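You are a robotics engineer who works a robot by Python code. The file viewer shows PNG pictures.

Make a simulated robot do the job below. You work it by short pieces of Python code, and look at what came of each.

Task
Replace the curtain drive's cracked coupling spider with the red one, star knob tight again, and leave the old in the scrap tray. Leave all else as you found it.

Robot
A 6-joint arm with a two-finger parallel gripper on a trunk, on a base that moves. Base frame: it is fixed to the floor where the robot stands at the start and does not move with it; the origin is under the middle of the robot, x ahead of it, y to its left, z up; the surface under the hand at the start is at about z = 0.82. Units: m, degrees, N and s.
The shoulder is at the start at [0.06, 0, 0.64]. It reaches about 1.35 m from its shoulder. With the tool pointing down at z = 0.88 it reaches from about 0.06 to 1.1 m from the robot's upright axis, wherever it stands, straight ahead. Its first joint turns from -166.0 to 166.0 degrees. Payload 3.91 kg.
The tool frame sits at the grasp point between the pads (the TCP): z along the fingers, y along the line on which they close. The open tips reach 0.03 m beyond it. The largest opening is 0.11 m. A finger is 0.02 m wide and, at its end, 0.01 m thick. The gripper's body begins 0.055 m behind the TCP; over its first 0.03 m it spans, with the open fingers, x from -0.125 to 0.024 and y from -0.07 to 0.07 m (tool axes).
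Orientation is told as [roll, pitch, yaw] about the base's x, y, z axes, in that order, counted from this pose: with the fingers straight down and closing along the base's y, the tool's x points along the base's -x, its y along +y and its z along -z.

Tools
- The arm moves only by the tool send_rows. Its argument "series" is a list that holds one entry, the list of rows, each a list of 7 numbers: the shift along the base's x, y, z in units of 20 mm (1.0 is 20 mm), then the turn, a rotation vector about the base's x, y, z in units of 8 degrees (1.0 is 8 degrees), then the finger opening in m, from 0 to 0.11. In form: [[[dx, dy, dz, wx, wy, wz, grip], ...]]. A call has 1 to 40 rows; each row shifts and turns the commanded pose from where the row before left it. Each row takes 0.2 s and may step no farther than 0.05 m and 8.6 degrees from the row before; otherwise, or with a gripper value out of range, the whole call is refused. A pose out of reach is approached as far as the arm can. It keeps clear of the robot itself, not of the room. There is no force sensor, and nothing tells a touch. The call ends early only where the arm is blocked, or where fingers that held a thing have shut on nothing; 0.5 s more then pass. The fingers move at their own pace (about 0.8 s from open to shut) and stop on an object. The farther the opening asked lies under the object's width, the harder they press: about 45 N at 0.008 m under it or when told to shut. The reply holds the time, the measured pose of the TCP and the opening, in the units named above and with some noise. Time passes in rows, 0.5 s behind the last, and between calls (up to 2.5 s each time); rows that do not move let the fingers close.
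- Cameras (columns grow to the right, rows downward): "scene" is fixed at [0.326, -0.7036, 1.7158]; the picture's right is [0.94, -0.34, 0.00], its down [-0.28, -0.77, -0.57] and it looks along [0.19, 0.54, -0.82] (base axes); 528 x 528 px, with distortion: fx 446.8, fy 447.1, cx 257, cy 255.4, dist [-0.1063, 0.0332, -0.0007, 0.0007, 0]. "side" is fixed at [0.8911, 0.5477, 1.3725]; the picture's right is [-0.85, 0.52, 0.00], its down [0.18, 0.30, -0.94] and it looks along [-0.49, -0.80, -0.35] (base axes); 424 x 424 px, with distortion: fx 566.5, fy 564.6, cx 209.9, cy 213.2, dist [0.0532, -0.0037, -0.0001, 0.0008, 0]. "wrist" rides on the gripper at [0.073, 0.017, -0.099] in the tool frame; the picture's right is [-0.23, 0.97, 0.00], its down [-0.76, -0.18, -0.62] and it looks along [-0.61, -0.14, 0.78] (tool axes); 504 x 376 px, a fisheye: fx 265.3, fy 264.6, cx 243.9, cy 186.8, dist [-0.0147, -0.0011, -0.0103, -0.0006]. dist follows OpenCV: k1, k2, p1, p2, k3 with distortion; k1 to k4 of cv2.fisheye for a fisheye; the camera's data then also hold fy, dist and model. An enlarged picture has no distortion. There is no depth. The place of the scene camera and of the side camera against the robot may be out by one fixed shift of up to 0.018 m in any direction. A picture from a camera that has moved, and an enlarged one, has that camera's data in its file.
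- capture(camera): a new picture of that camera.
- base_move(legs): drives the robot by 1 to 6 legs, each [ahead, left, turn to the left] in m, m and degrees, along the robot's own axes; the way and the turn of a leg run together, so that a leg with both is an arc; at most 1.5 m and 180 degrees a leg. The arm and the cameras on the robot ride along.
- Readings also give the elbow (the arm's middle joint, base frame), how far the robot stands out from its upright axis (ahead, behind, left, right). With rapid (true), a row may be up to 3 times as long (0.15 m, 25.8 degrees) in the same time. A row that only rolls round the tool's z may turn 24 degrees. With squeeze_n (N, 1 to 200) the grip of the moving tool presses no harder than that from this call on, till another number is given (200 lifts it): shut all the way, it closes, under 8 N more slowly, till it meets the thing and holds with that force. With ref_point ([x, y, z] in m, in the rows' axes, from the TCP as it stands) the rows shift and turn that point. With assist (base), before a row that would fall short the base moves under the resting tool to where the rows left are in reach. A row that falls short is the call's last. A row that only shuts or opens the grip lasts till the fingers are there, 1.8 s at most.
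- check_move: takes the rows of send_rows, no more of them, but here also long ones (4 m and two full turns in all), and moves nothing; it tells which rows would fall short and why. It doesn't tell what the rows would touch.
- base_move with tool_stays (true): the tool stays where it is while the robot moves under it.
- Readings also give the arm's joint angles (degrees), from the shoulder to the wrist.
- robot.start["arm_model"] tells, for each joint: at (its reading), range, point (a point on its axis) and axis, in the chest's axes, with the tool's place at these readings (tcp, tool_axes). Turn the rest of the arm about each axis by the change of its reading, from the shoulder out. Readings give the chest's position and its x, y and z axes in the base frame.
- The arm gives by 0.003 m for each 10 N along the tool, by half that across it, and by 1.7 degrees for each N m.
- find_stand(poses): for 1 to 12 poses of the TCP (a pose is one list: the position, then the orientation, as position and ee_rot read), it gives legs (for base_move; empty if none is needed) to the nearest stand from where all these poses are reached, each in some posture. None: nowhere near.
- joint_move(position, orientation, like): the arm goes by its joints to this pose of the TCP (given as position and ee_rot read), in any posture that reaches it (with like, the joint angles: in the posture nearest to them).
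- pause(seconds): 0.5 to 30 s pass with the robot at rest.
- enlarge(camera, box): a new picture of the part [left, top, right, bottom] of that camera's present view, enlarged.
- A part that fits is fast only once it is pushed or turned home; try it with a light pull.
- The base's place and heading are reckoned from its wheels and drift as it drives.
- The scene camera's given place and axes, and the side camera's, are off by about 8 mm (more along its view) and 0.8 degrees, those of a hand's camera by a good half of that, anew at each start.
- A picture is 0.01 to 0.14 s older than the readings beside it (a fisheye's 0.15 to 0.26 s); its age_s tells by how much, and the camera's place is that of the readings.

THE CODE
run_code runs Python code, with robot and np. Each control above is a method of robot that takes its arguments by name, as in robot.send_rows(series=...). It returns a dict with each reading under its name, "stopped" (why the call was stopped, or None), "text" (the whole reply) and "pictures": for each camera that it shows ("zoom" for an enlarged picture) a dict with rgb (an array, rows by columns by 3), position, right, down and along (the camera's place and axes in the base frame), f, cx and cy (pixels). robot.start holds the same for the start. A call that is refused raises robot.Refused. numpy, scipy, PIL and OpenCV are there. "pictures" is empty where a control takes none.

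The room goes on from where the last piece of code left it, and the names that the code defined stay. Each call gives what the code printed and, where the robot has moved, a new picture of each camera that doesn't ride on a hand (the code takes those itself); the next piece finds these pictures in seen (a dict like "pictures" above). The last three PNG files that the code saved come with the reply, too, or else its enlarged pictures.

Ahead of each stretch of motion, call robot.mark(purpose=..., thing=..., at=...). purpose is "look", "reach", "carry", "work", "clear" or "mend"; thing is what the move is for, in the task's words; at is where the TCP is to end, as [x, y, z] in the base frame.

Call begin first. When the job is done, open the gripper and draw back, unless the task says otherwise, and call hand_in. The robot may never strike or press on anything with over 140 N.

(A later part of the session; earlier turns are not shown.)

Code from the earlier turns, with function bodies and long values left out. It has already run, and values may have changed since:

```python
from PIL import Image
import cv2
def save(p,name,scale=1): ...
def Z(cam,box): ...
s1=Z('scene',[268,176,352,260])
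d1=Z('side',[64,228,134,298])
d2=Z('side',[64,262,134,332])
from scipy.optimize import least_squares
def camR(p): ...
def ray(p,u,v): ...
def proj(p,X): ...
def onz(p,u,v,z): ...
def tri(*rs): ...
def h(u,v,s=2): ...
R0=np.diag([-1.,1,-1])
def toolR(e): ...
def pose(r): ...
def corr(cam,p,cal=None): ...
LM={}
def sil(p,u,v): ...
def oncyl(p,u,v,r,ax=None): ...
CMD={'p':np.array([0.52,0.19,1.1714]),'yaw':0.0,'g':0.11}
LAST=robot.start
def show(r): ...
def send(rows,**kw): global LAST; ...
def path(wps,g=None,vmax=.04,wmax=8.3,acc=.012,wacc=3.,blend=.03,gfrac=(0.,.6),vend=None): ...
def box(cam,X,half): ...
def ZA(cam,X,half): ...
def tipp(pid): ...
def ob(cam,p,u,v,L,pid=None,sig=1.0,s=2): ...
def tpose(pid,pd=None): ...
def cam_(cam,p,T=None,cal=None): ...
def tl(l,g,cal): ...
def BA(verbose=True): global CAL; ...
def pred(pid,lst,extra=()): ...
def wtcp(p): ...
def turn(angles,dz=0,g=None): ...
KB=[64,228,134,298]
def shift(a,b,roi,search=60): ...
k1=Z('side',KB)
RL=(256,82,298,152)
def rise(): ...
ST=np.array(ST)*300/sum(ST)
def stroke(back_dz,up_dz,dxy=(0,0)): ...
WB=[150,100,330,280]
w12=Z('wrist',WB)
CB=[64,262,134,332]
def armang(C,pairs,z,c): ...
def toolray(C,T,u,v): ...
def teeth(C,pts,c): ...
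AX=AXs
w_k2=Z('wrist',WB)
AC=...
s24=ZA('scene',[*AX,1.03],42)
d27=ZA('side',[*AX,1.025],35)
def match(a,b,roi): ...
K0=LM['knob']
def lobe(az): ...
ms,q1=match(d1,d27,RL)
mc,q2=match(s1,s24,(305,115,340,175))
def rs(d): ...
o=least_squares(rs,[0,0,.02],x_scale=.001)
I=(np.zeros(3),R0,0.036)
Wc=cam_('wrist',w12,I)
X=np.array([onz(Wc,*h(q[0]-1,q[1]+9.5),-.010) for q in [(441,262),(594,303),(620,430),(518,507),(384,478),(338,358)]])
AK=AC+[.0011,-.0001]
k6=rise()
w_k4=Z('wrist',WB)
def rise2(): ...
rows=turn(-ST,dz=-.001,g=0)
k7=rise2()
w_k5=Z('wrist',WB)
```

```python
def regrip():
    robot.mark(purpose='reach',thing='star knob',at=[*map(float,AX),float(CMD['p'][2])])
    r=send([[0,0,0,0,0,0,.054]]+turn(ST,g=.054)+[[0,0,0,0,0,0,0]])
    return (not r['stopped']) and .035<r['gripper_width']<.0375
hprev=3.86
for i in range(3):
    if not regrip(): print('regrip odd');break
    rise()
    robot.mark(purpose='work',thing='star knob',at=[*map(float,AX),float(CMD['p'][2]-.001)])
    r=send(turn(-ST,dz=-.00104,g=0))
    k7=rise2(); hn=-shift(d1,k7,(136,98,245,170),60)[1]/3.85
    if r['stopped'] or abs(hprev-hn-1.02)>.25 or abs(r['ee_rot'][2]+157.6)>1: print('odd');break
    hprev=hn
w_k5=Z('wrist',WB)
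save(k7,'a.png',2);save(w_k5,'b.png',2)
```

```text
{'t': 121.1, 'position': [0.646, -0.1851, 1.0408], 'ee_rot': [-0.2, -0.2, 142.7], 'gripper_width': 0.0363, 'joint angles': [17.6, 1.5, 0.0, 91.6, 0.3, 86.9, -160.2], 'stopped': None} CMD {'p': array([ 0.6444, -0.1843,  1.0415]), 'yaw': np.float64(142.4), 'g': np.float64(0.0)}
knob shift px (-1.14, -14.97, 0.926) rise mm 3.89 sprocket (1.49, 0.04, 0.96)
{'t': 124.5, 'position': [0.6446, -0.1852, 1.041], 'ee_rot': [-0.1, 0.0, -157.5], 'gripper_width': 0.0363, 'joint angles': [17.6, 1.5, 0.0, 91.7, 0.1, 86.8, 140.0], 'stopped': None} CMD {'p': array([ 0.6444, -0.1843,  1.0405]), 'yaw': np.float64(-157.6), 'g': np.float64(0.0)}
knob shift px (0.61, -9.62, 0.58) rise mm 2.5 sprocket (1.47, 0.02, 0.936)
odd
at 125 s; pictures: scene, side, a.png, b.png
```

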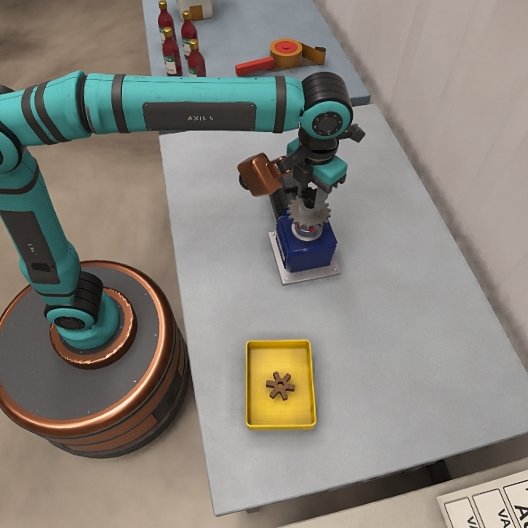

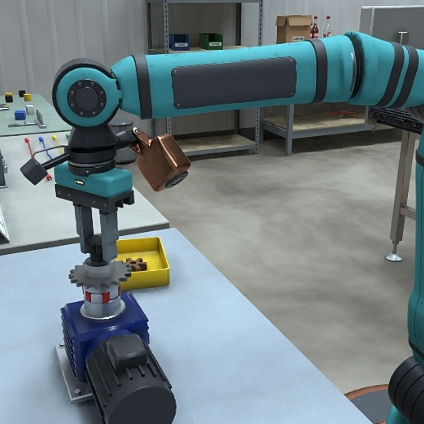

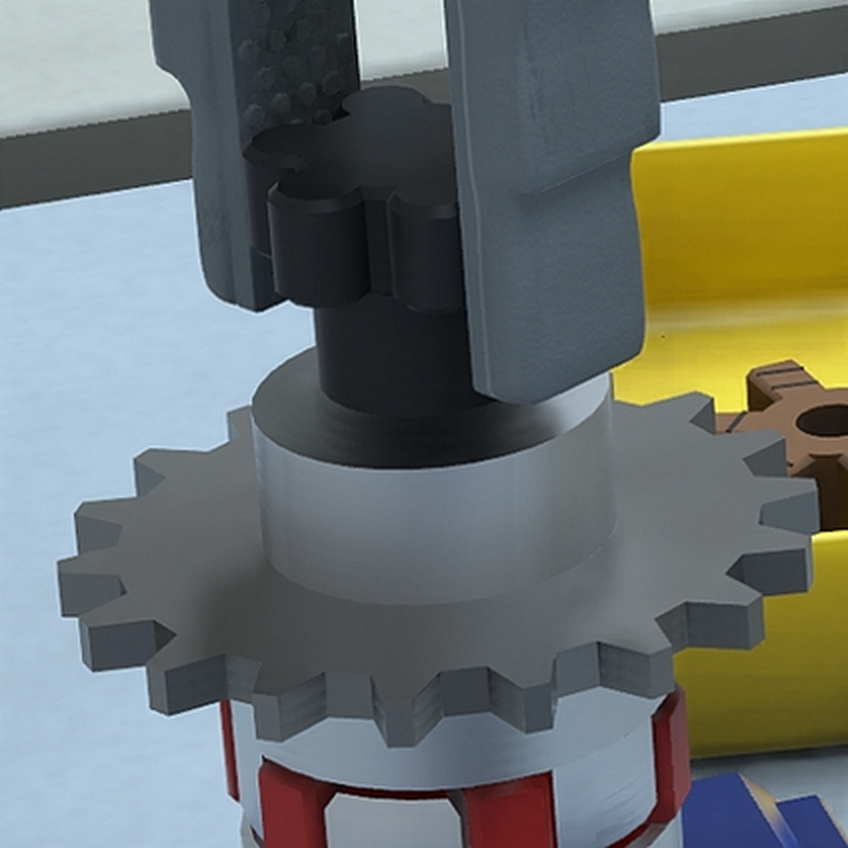

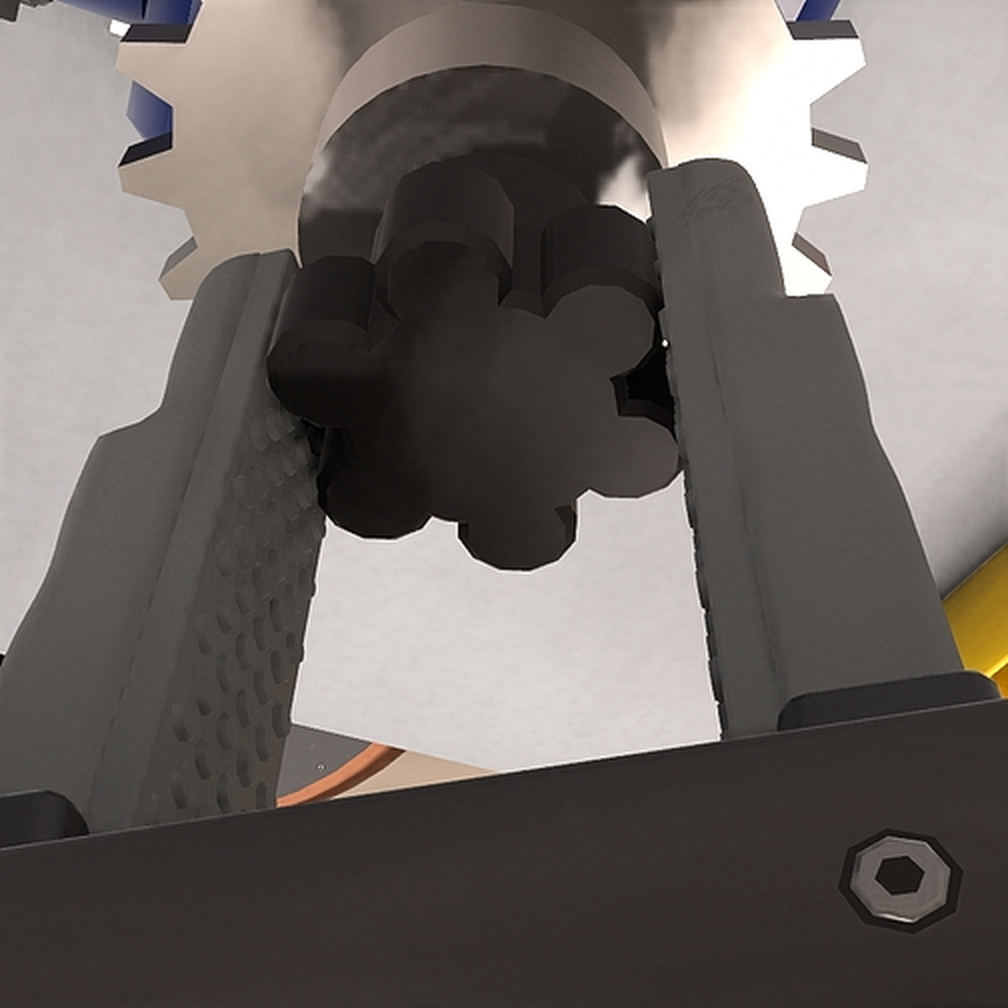

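```python
for i in range(2):
    if not regrip(): print('regrip odd');break
    k=rise(); hn=-shift(d1,k,RL,60)[1]/3.85
    if hn<1.4: print('near seat');break
    robot.mark(purpose='work',thing='star knob',at=[*map(float,AX),float(CMD['p'][2]-.001)])
    r=send(turn(-ST,dz=-.00104,g=0))
    if r['stopped'] or abs(r['ee_rot'][2]+157.6)>1: print('odd');break
else:
    print(regrip())
k7=rise()
w_k5=Z('wrist',WB)
save(k7,'a.png',2);save(w_k5,'b.png',2)
```

```text
{'t': 129.3, 'position': [0.6443, -0.1852, 1.0413], 'ee_rot': [-0.2, -0.1, 142.6], 'gripper_width': 0.0363, 'joint angles': [17.6, 1.4, 0.0, 91.7, 0.1, 86.8, -160.2], 'stopped': None} CMD {'p': array([ 0.6444, -0.1843,  1.0405]), 'yaw': np.float64(142.4), 'g': np.float64(0.0)}
knob shift px (-0.79, -10.94, 0.928) rise mm 2.84 sprocket (1.49, 0.04, 0.96)
{'t': 132.7, 'position': [0.6453, -0.1859, 1.0386], 'ee_rot': [0.1, -0.2, -157.0], 'gripper_width': 0.0363, 'joint angles': [17.5, 1.4, 0.0, 91.8, -0.1, 86.7, 139.6], 'stopped': None} CMD {'p': array([ 0.6444, -0.1843,  1.0394]), 'yaw': np.float64(-157.6), 'g': np.float64(0.0)}
{'t': 137.5, 'position': [0.6449, -0.1845, 1.0383], 'ee_rot': [-0.1, -0.1, 142.6], 'gripper_width': 0.0363, 'joint angles': [17.6, 1.4, 0.0, 91.9, 0.2, 86.6, -160.2], 'stopped': None} CMD {'p': array([ 0.6444, -0.1843,  1.0394]), 'yaw': np.float64(142.4), 'g': np.float64(0.0)}
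knob shift px (-0.53, -6.99, 0.926) rise mm 1.82 sprocket (1.49, 0.04, 0.959)
{'t': 140.9, 'position': [0.6449, -0.1847, 1.0375], 'ee_rot': [-0.2, -0.3, -157.5], 'gripper_width': 0.0363, 'joint angles': [17.6, 1.5, 0.0, 92.0, 0.0, 86.6, 140.0], 'stopped': None} CMD {'p': array([ 0.6444, -0.1843,  1.0384]), 'yaw': np.float64(-157.6), 'g': np.float64(0.0)}
{'t': 145.7, 'position': [0.6464, -0.185, 1.0381], 'ee_rot': [-0.1, 0.0, 142.6], 'gripper_width': 0.0363, 'joint angles': [17.6, 1.4, 0.0, 92.0, 0.2, 86.4, -160.2], 'stopped': None} CMD {'p': array([ 0.6444, -0.1843,  1.0384]), 'yaw': np.float64(142.4), 'g': np.float64(0.0)}
True
knob shift px (-0.26, -3.12, 0.951) rise mm 0.81 sprocket (1.49, 0.04, 0.959)
at 146 s; pictures: scene, side, a.png, b.png
```

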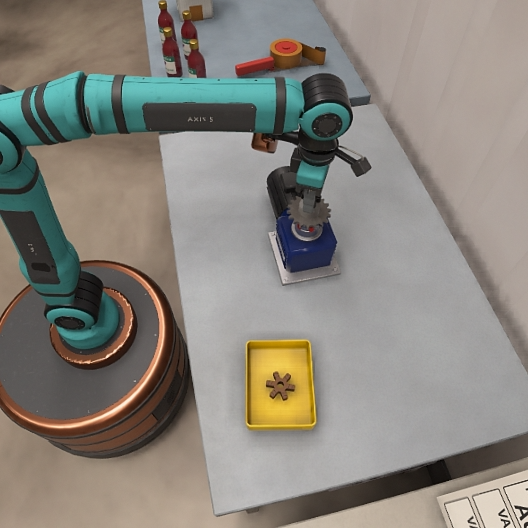

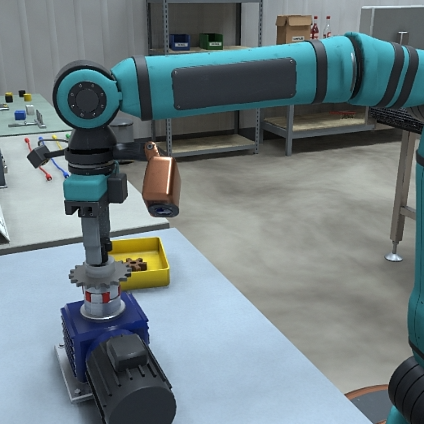

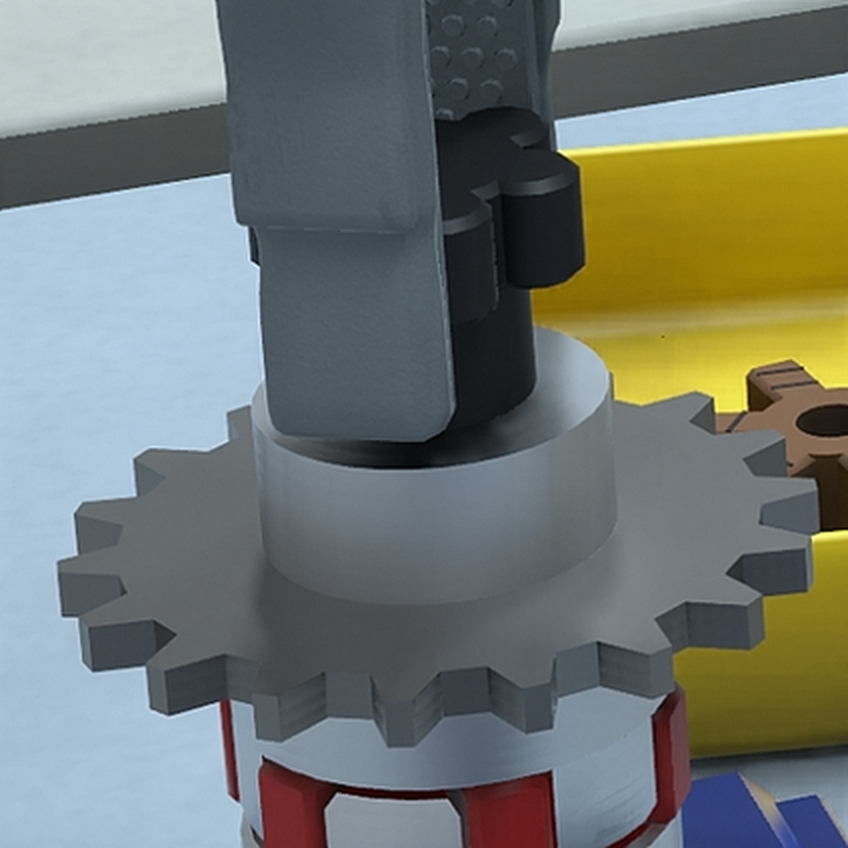

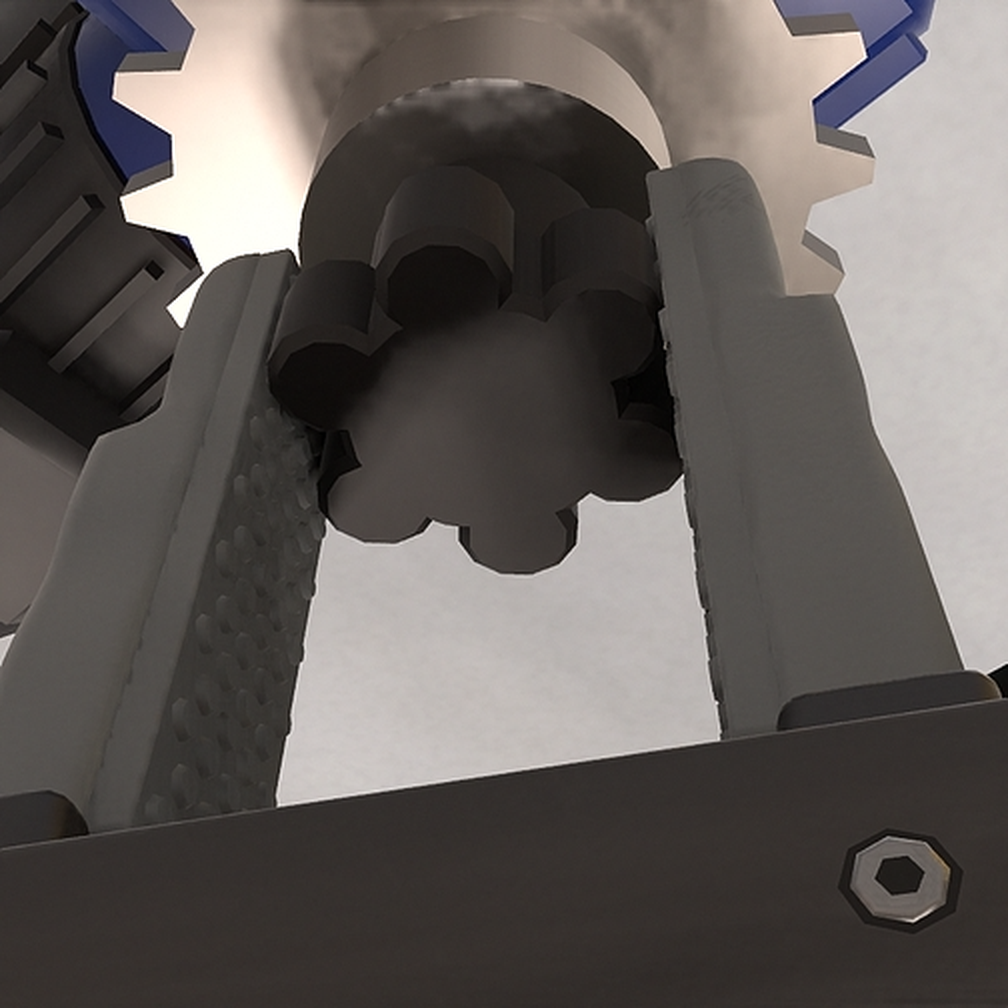

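```python
robot.mark(purpose='work',thing='star knob',at=[*map(float,AX),float(CMD['p'][2]-.0008)])
A=np.array([8,18,23.5,23.5,23.5,23.5,23.5,23.5,22,17,12,8,6,4,3,1.]);print(A.sum())
r=send(turn(-A,dz=-.0008,g=0))
def state():
    k=Z('side',KB); w=Z('wrist',WB)
    print('lag',round(LAST['ee_rot'][2]-CMD['yaw'],2),'J',round(-LAST['joint angles'][0]-LAST['joint angles'][6]-CMD['yaw'],2),'vs start',shift(d1,k,(140,100,255,170),10),'vs 60deg open',shift(k1,k,(140,100,255,170),10),'sprocket',shift(d1,k,(30,280,400,380),20))
    return k,w
k8,w_k6=state()
save(k8,'a.png',2);save(w_k6,'b.png',2)
```

```text
240.0
{'t': 149.3, 'position': [0.6458, -0.1834, 1.0365], 'ee_rot': [-0.2, 0.0, -97.4], 'gripper_width': 0.0363, 'joint angles': [17.5, 1.4, 0.0, 92.1, 0.0, 86.4, 79.9], 'stopped': None} CMD {'p': array([ 0.6444, -0.1843,  1.0376]), 'yaw': np.float64(-97.6), 'g': np.float64(0.0)}
lag 0.2 J 0.2 vs start (0.44, -0.19, 0.822) vs 60deg open (0.95, 0.86, 0.925) sprocket (1.42, 0.12, 0.893)
at 149 s; pictures: scene, side, a.png, b.png
```

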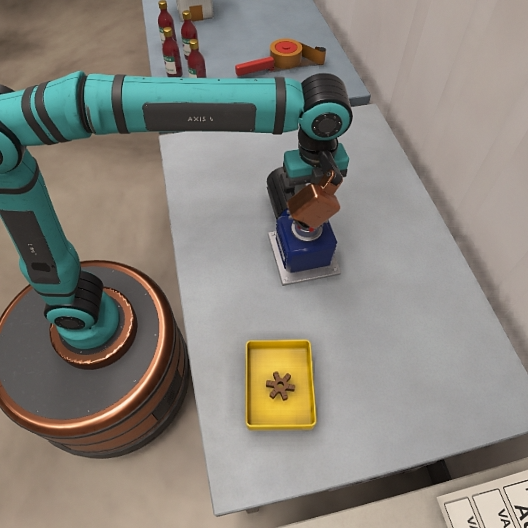

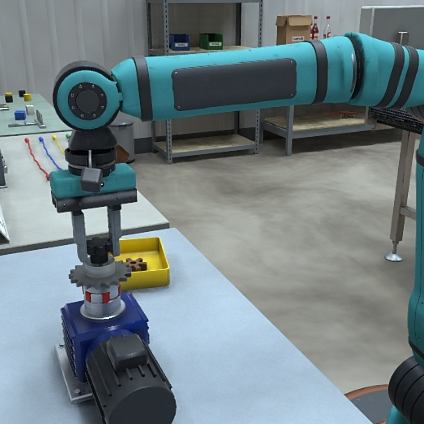

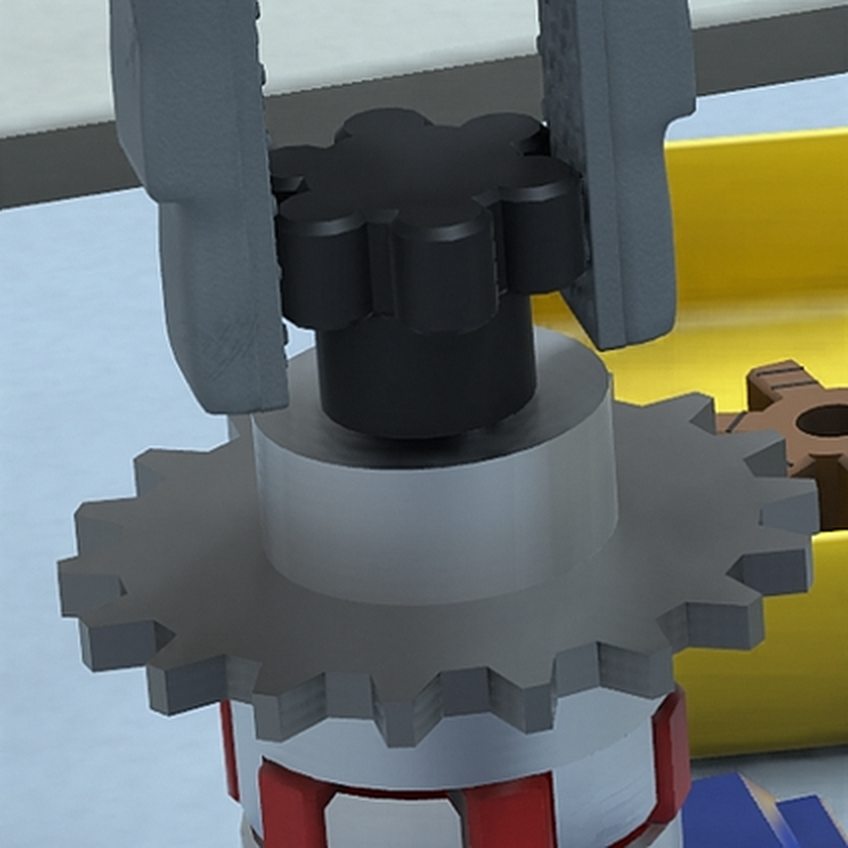

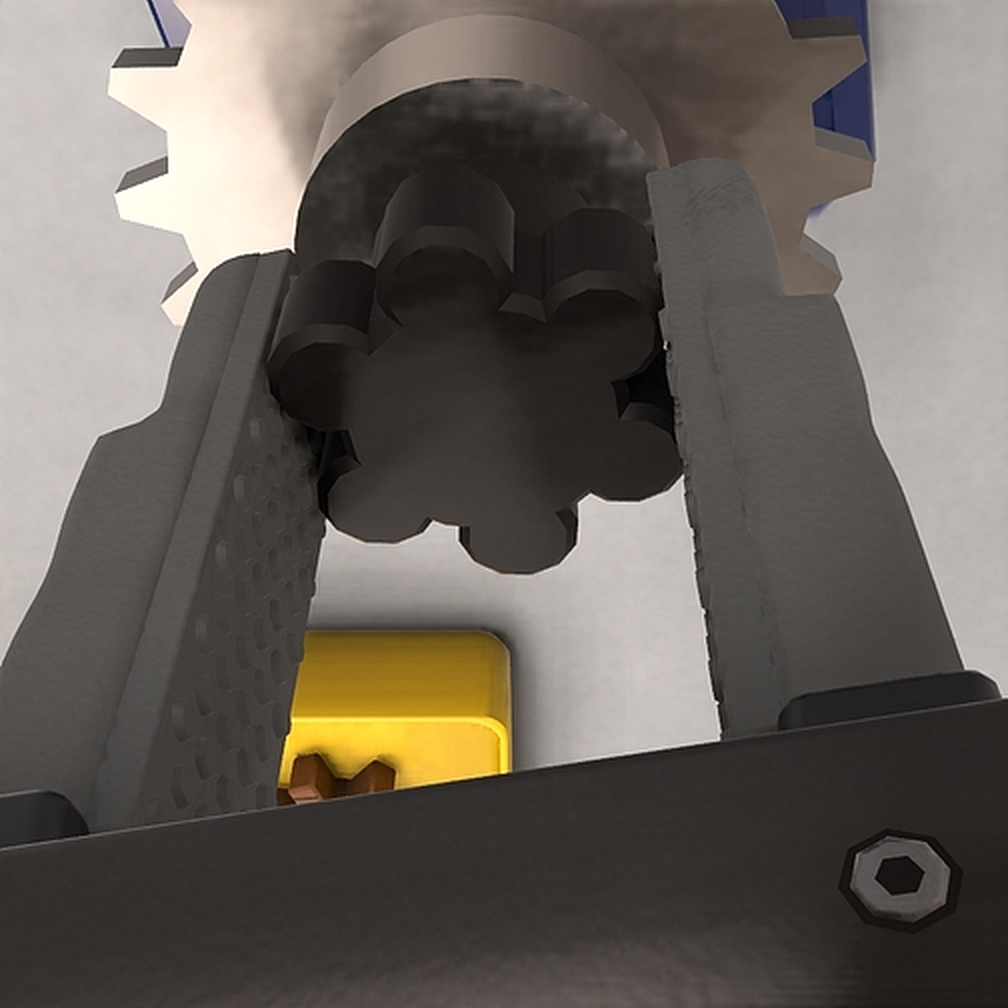

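```python
robot.mark(purpose='work',thing='star knob',at=[*map(float,AX),float(CMD['p'][2])])
r=send(turn([-2,-2,-2],g=0))
k9,w_k7=state()
save(k9,'a.png',2);save(w_k7,'b.png',2)
```

```text
{'t': 150.2, 'position': [0.6459, -0.1835, 1.0365], 'ee_rot': [-0.1, 0.0, -103.4], 'gripper_width': 0.0363, 'joint angles': [17.5, 1.5, 0.0, 92.0, 0.0, 86.4, 85.9], 'stopped': None} CMD {'p': array([ 0.6444, -0.1843,  1.0376]), 'yaw': np.float64(-103.6), 'g': np.float64(0.0)}
lag 0.2 J 0.2 vs start (-1.19, -0.55, 0.796) vs 60deg open (-1.67, 0.06, 0.91) sprocket (1.41, 0.18, 0.899)
at 150 s; pictures: scene, side, a.png, b.png
```

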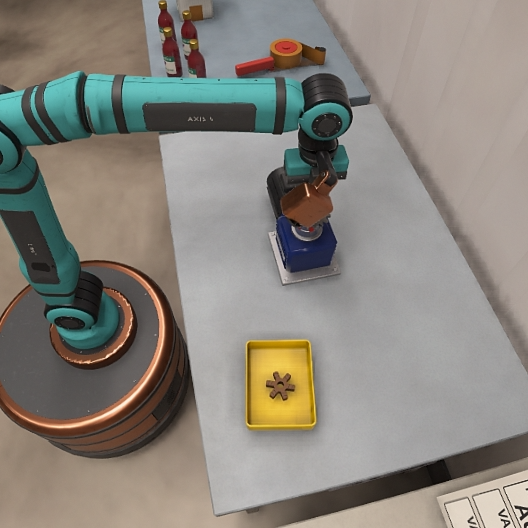

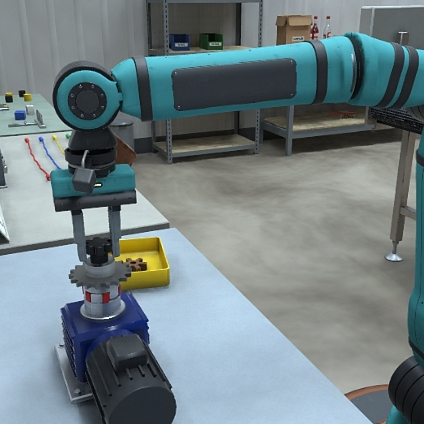

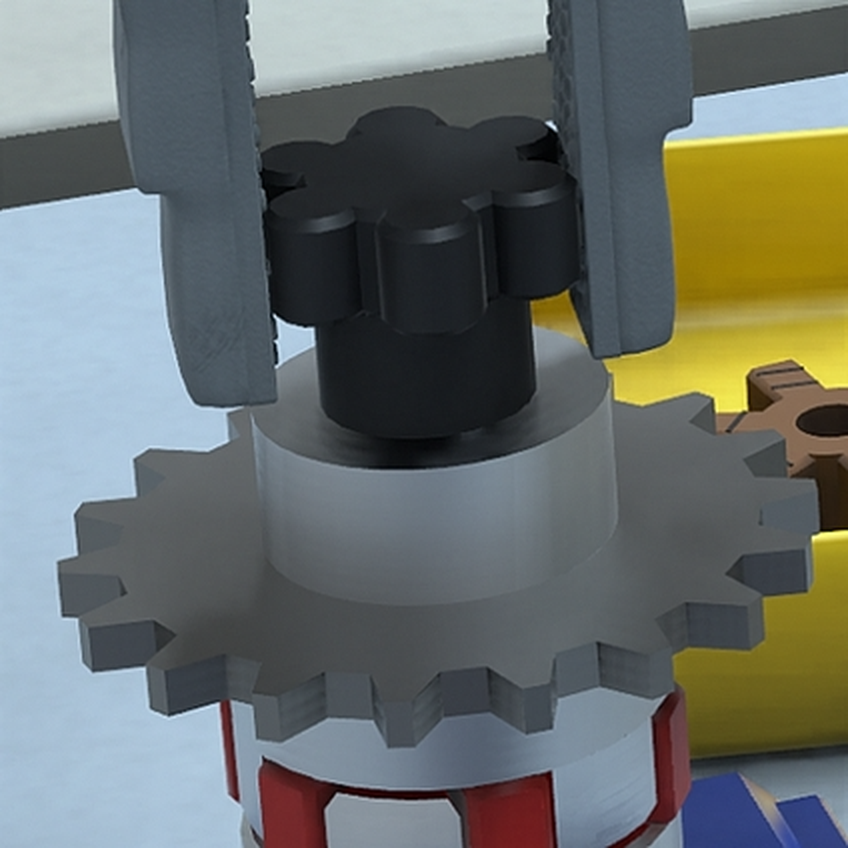

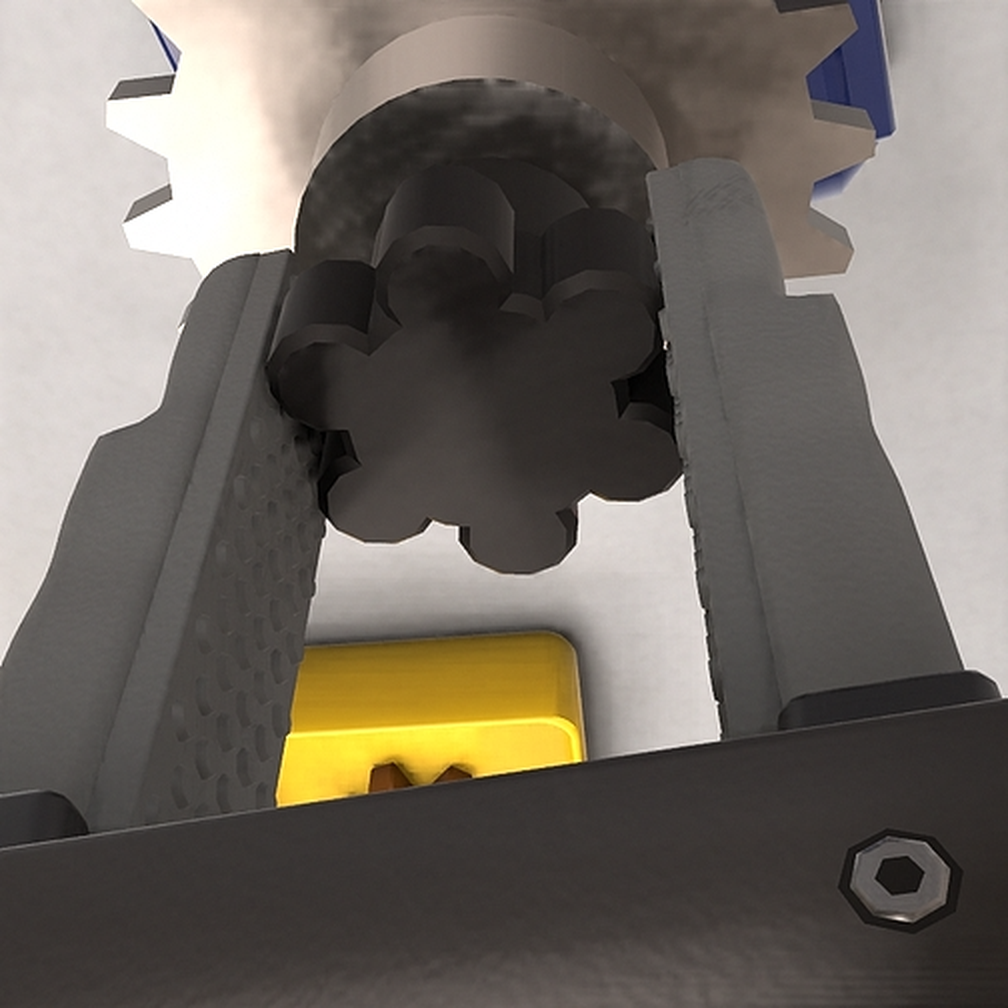

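```python
robot.mark(purpose='work',thing='star knob',at=[*map(float,AX),float(CMD['p'][2])])
for i in range(5):
    r=send(turn([-3,-3,-3],g=0))
    lag=r['ee_rot'][2]-CMD['yaw'];print('lag',lag)
    if r['stopped'] or lag>.7 or r['gripper_width']>.0366: break
k9,w_k7=state()
save(k9,'a.png',2);save(w_k7,'b.png',2)
```

```text
{'t': 151.1, 'position': [0.6459, -0.1835, 1.0364], 'ee_rot': [-0.1, 0.0, -112.3], 'gripper_width': 0.0363, 'joint angles': [17.5, 1.5, 0.0, 92.0, 0.0, 86.4, 94.8], 'stopped': None} CMD {'p': array([ 0.6444, -0.1843,  1.0376]), 'yaw': np.float64(-112.6), 'g': np.float64(0.0)}
lag 0.29999999999999716
{'t': 152.1, 'position': [0.646, -0.1835, 1.0364], 'ee_rot': [-0.2, 0.1, -120.8], 'gripper_width': 0.0363, 'joint angles': [17.6, 1.5, 0.0, 92.0, 0.2, 86.4, 103.2], 'stopped': None} CMD {'p': array([ 0.6444, -0.1843,  1.0376]), 'yaw': np.float64(-121.6), 'g': np.float64(0.0)}
lag 0.7999999999999972
lag 0.8 J 0.8 vs start (0.7, -3.96, 0.642) vs 60deg open (0.35, -3.08, 0.689) sprocket (1.42, 0.26, 0.901)
at 152 s; pictures: scene, side, a.png, b.png
```

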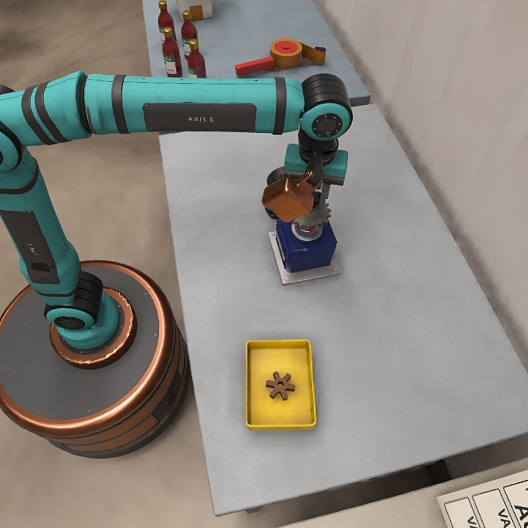

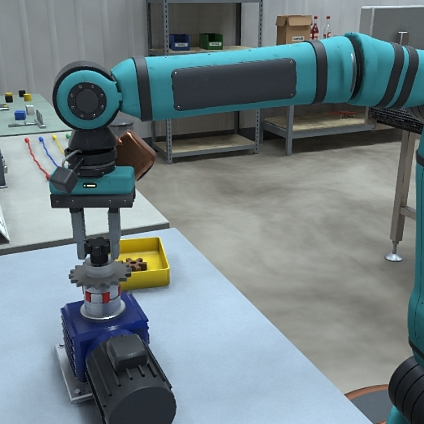

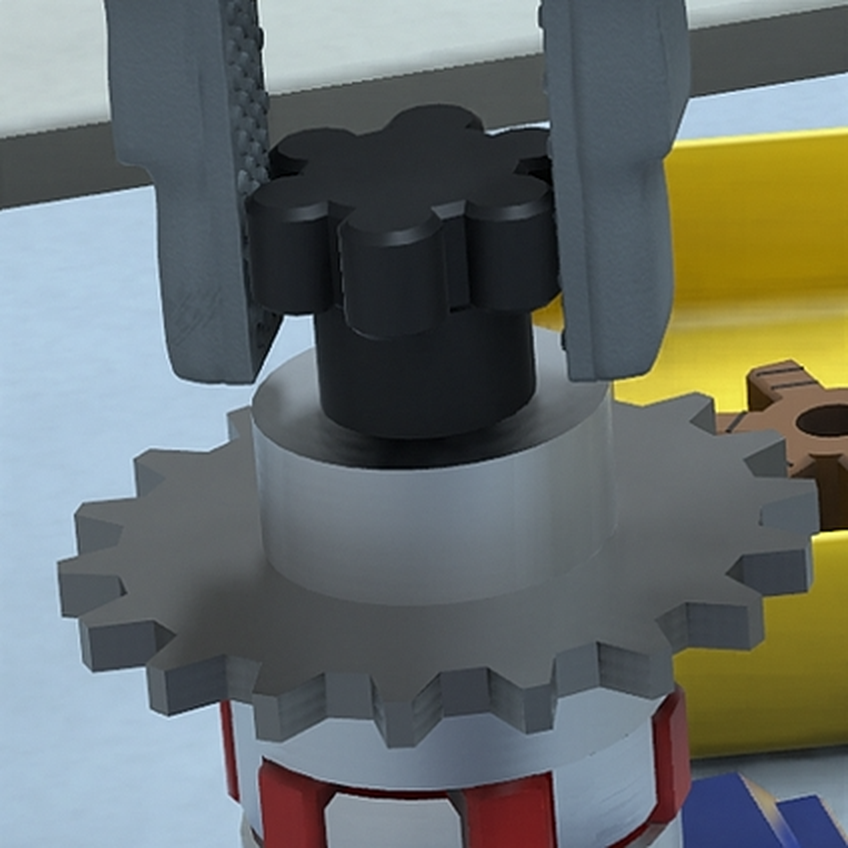

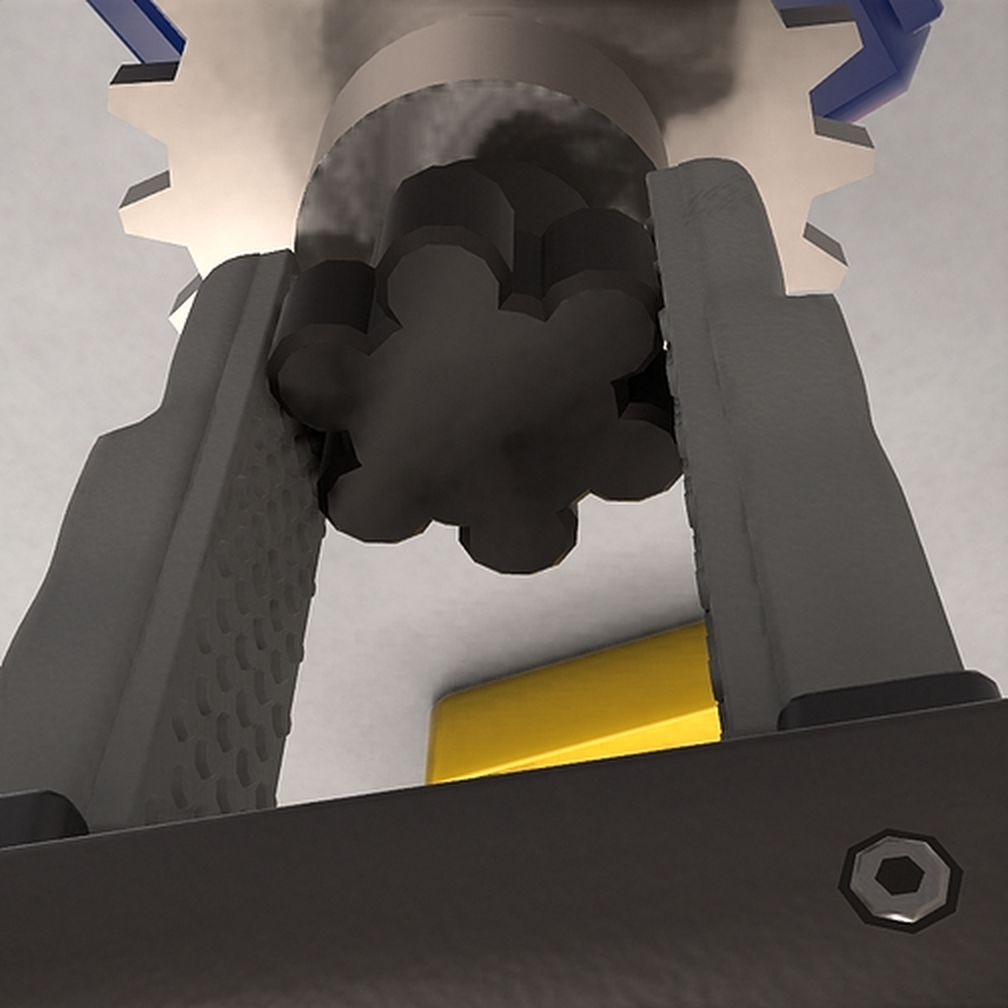

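```python
robot.mark(purpose='work',thing='star knob',at=[*map(float,AX),float(CMD['p'][2])])
for i in range(3):
    r=send(turn([-2,-2],g=0))
    lag=r['ee_rot'][2]-CMD['yaw'];print('lag',lag)
    if r['stopped'] or lag>1.9 or r['gripper_width']>.0367: break
k10,w_k8=state()
save(k10,'a.png',2);save(w_k8,'b.png',2)
```

```text
{'t': 152.9, 'position': [0.6459, -0.1836, 1.0364], 'ee_rot': [-0.2, 0.1, -124.5], 'gripper_width': 0.0363, 'joint angles': [17.6, 1.5, 0.0, 92.0, 0.3, 86.5, 106.9], 'stopped': None} CMD {'p': array([ 0.6444, -0.1843,  1.0376]), 'yaw': np.float64(-125.6), 'g': np.float64(0.0)}
lag 1.0999999999999943
{'t': 153.5, 'position': [0.646, -0.1837, 1.0364], 'ee_rot': [-0.4, 0.1, -128.1], 'gripper_width': 0.0363, 'joint angles': [17.6, 1.5, 0.0, 92.0, 0.2, 86.6, 110.4], 'stopped': None} CMD {'p': array([ 0.6444, -0.1843,  1.0376]), 'yaw': np.float64(-129.6), 'g': np.float64(0.0)}
lag 1.5
{'t': 154.5, 'position': [0.6459, -0.1837, 1.0363], 'ee_rot': [-0.1, 0.1, -132.2], 'gripper_width': 0.0364, 'joint angles': [17.6, 1.4, 0.0, 92.1, 0.1, 86.4, 114.8], 'stopped': None} CMD {'p': array([ 0.6444, -0.1843,  1.0376]), 'yaw': np.float64(-133.6), 'g': np.float64(0.0)}
lag 1.4000000000000057
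lag 1.4 J 1.2 vs start (9.13, -4.0, 0.541) vs 60deg open (2.14, 3.62, 0.58) sprocket (1.4, 0.25, 0.906)
at 154 s; pictures: scene, side, a.png, b.png
```

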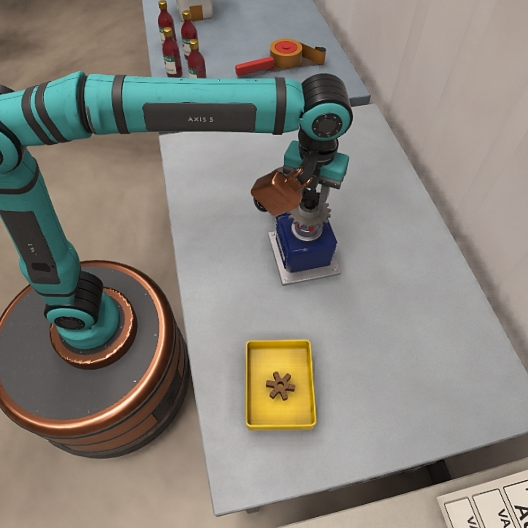

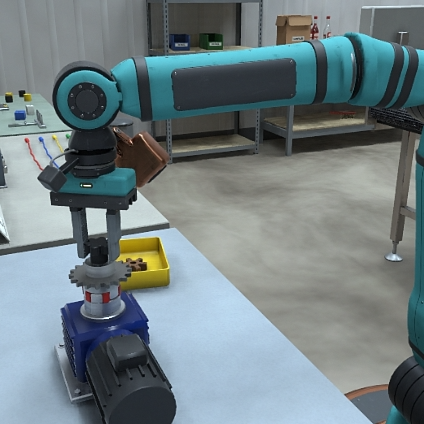

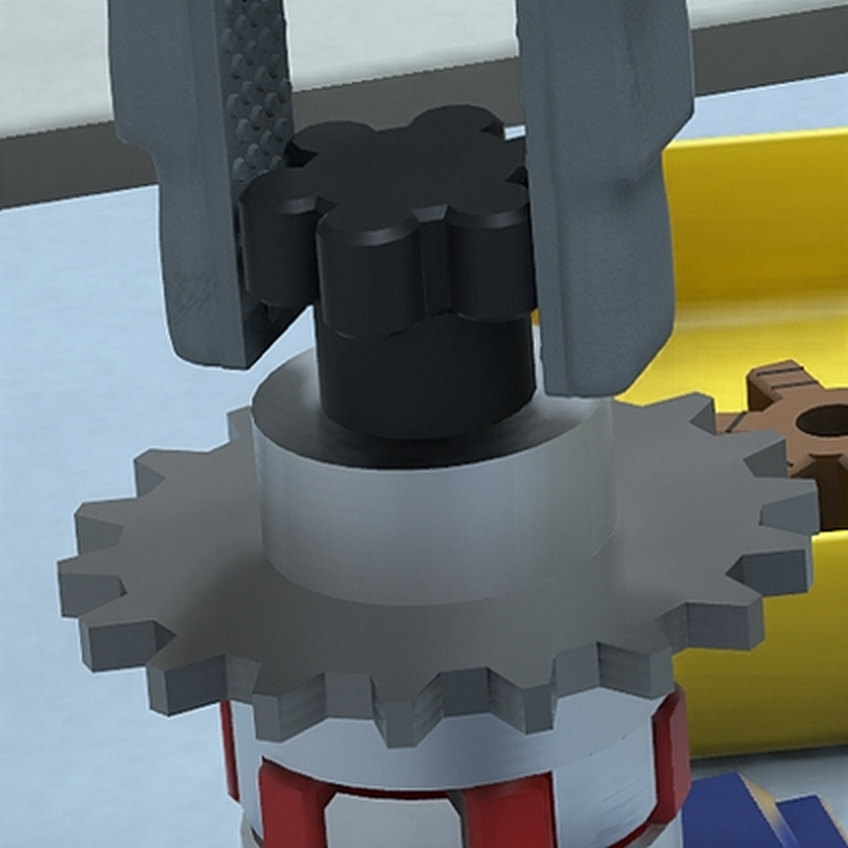

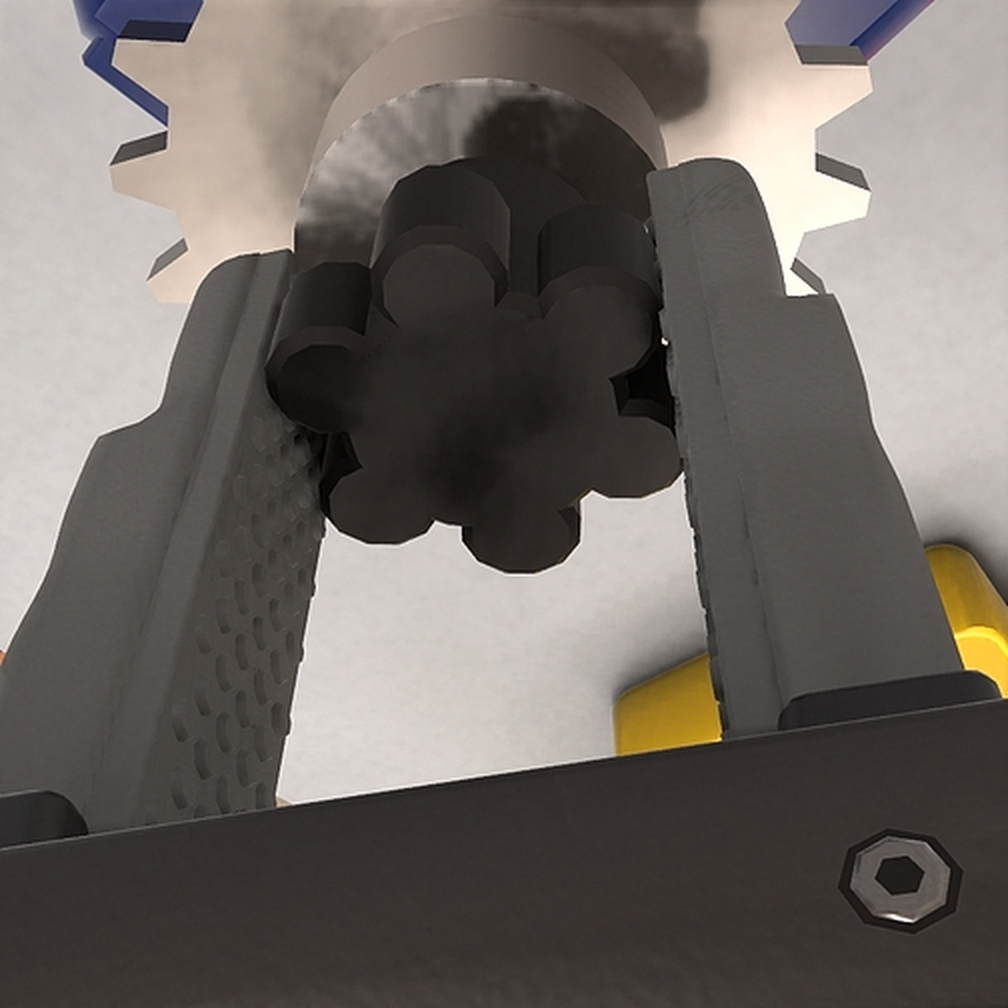

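```python
robot.mark(purpose='work',thing='star knob',at=[*map(float,AX),float(CMD['p'][2])])
r=send(turn([-2,-2,-1],g=0))
k11,w_k9=state()
print('front lobe moved px',shift(k10,k11,(165,105,250,172),10))
save(k11,'a.png',2);save(w_k9,'b.png',2)
```

```text
{'t': 155.3, 'position': [0.6459, -0.1838, 1.0362], 'ee_rot': [-0.1, 0.2, -136.9], 'gripper_width': 0.0363, 'joint angles': [17.7, 1.5, 0.0, 92.0, 0.3, 86.4, 119.1], 'stopped': None} CMD {'p': array([ 0.6444, -0.1843,  1.0376]), 'yaw': np.float64(-138.6), 'g': np.float64(0.0)}
lag 1.7 J 1.8 vs start (6.12, -1.17, 0.55) vs 60deg open (4.2, 3.0, 0.611) sprocket (1.41, 0.26, 0.91)
front lobe moved px (-3.81, 0.05, 0.955)
at 155 s; pictures: scene, side, a.png, b.png
```

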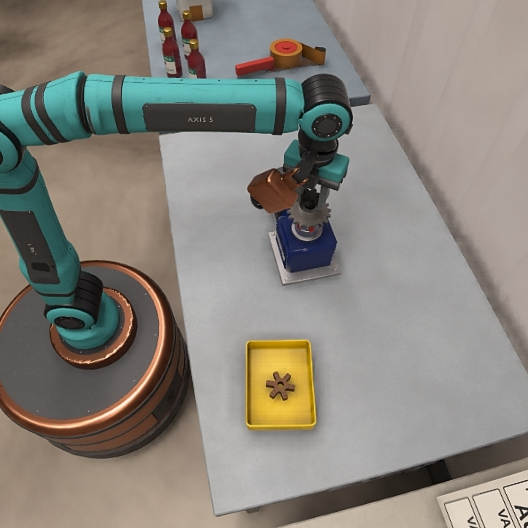

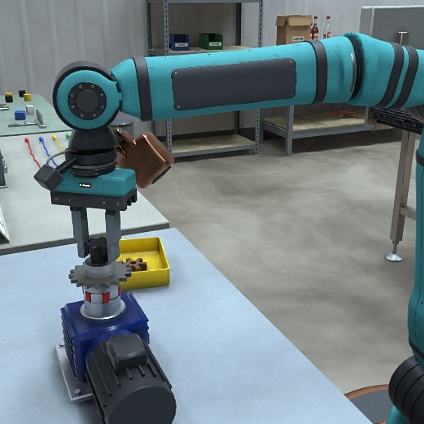

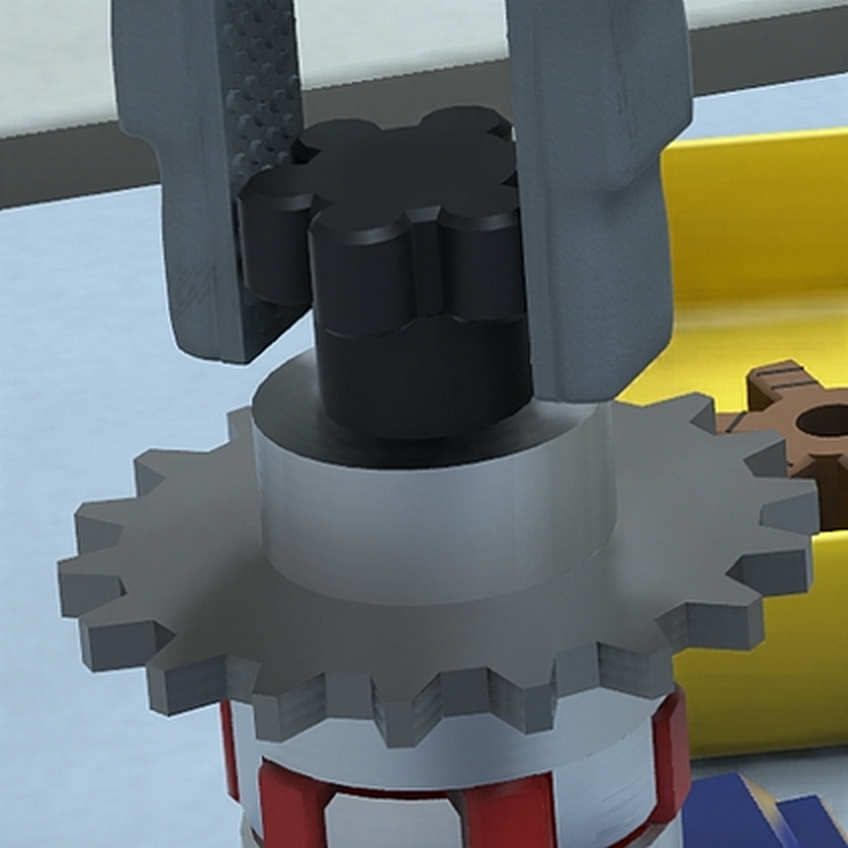

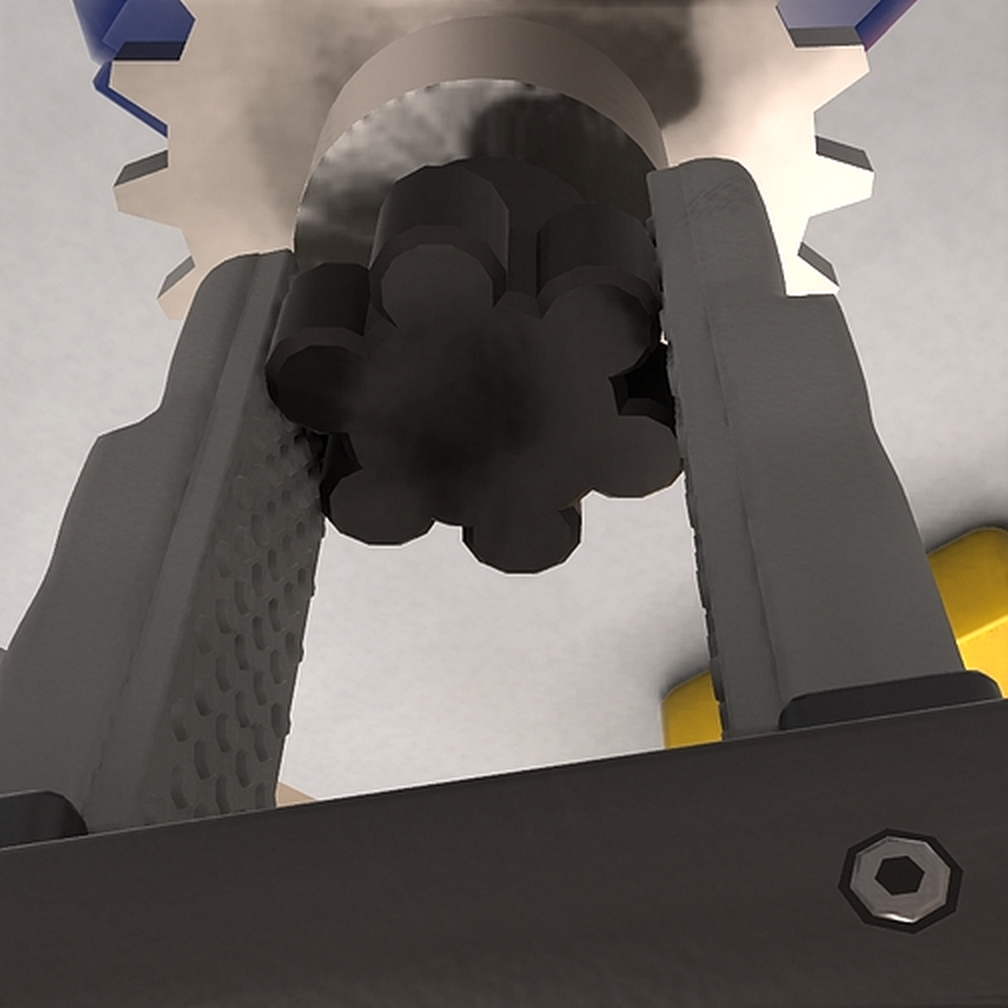

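```python
robot.mark(purpose='clear',thing='star knob',at=[.58,-.12,1.19])
r=send([[0,0,0,0,0,0,.07]]+path([(*CMD['p'][:2],1.12,CMD['yaw']),(.58,-.12,1.19,CMD['yaw'])],g=.07,blend=.04,acc=.009))
kf=Z('side',KB);cf=Z('side',CB);sf=Z('scene',[200,150,400,450])
print('sprocket',shift(d1,kf,(30,280,400,380),20),'knob vs held',shift(k11,kf,(165,105,250,172),10),'boss bottom vs start',shift(d1,kf,(155,185,275,225),10))
Image.fromarray(np.hstack([d1['rgb'],kf['rgb']])).resize((1696,848),Image.LANCZOS).save('a.png')
Image.fromarray(np.hstack([d2['rgb'],cf['rgb']])).resize((1696,848),Image.LANCZOS).save('b.png')
save(sf,'c.png',2)
```

```text
{'t': 158.4, 'position': [0.5799, -0.1202, 1.1889], 'ee_rot': [0.1, -0.3, -138.3], 'gripper_width': 0.0703, 'joint angles': [12.9, -3.9, 0.0, 81.7, -0.3, 102.2, 125.5], 'stopped': None} CMD {'p': array([ 0.58, -0.12,  1.19]), 'yaw': np.float64(-138.6), 'g': np.float64(0.07)}
sprocket (1.49, 0.33, 0.965) knob vs held (-0.53, 0.07, 0.883) boss bottom vs start (-0.11, 0.27, 0.972)
at 158 s; pictures: scene, side, a.png, b.png, c.png
```

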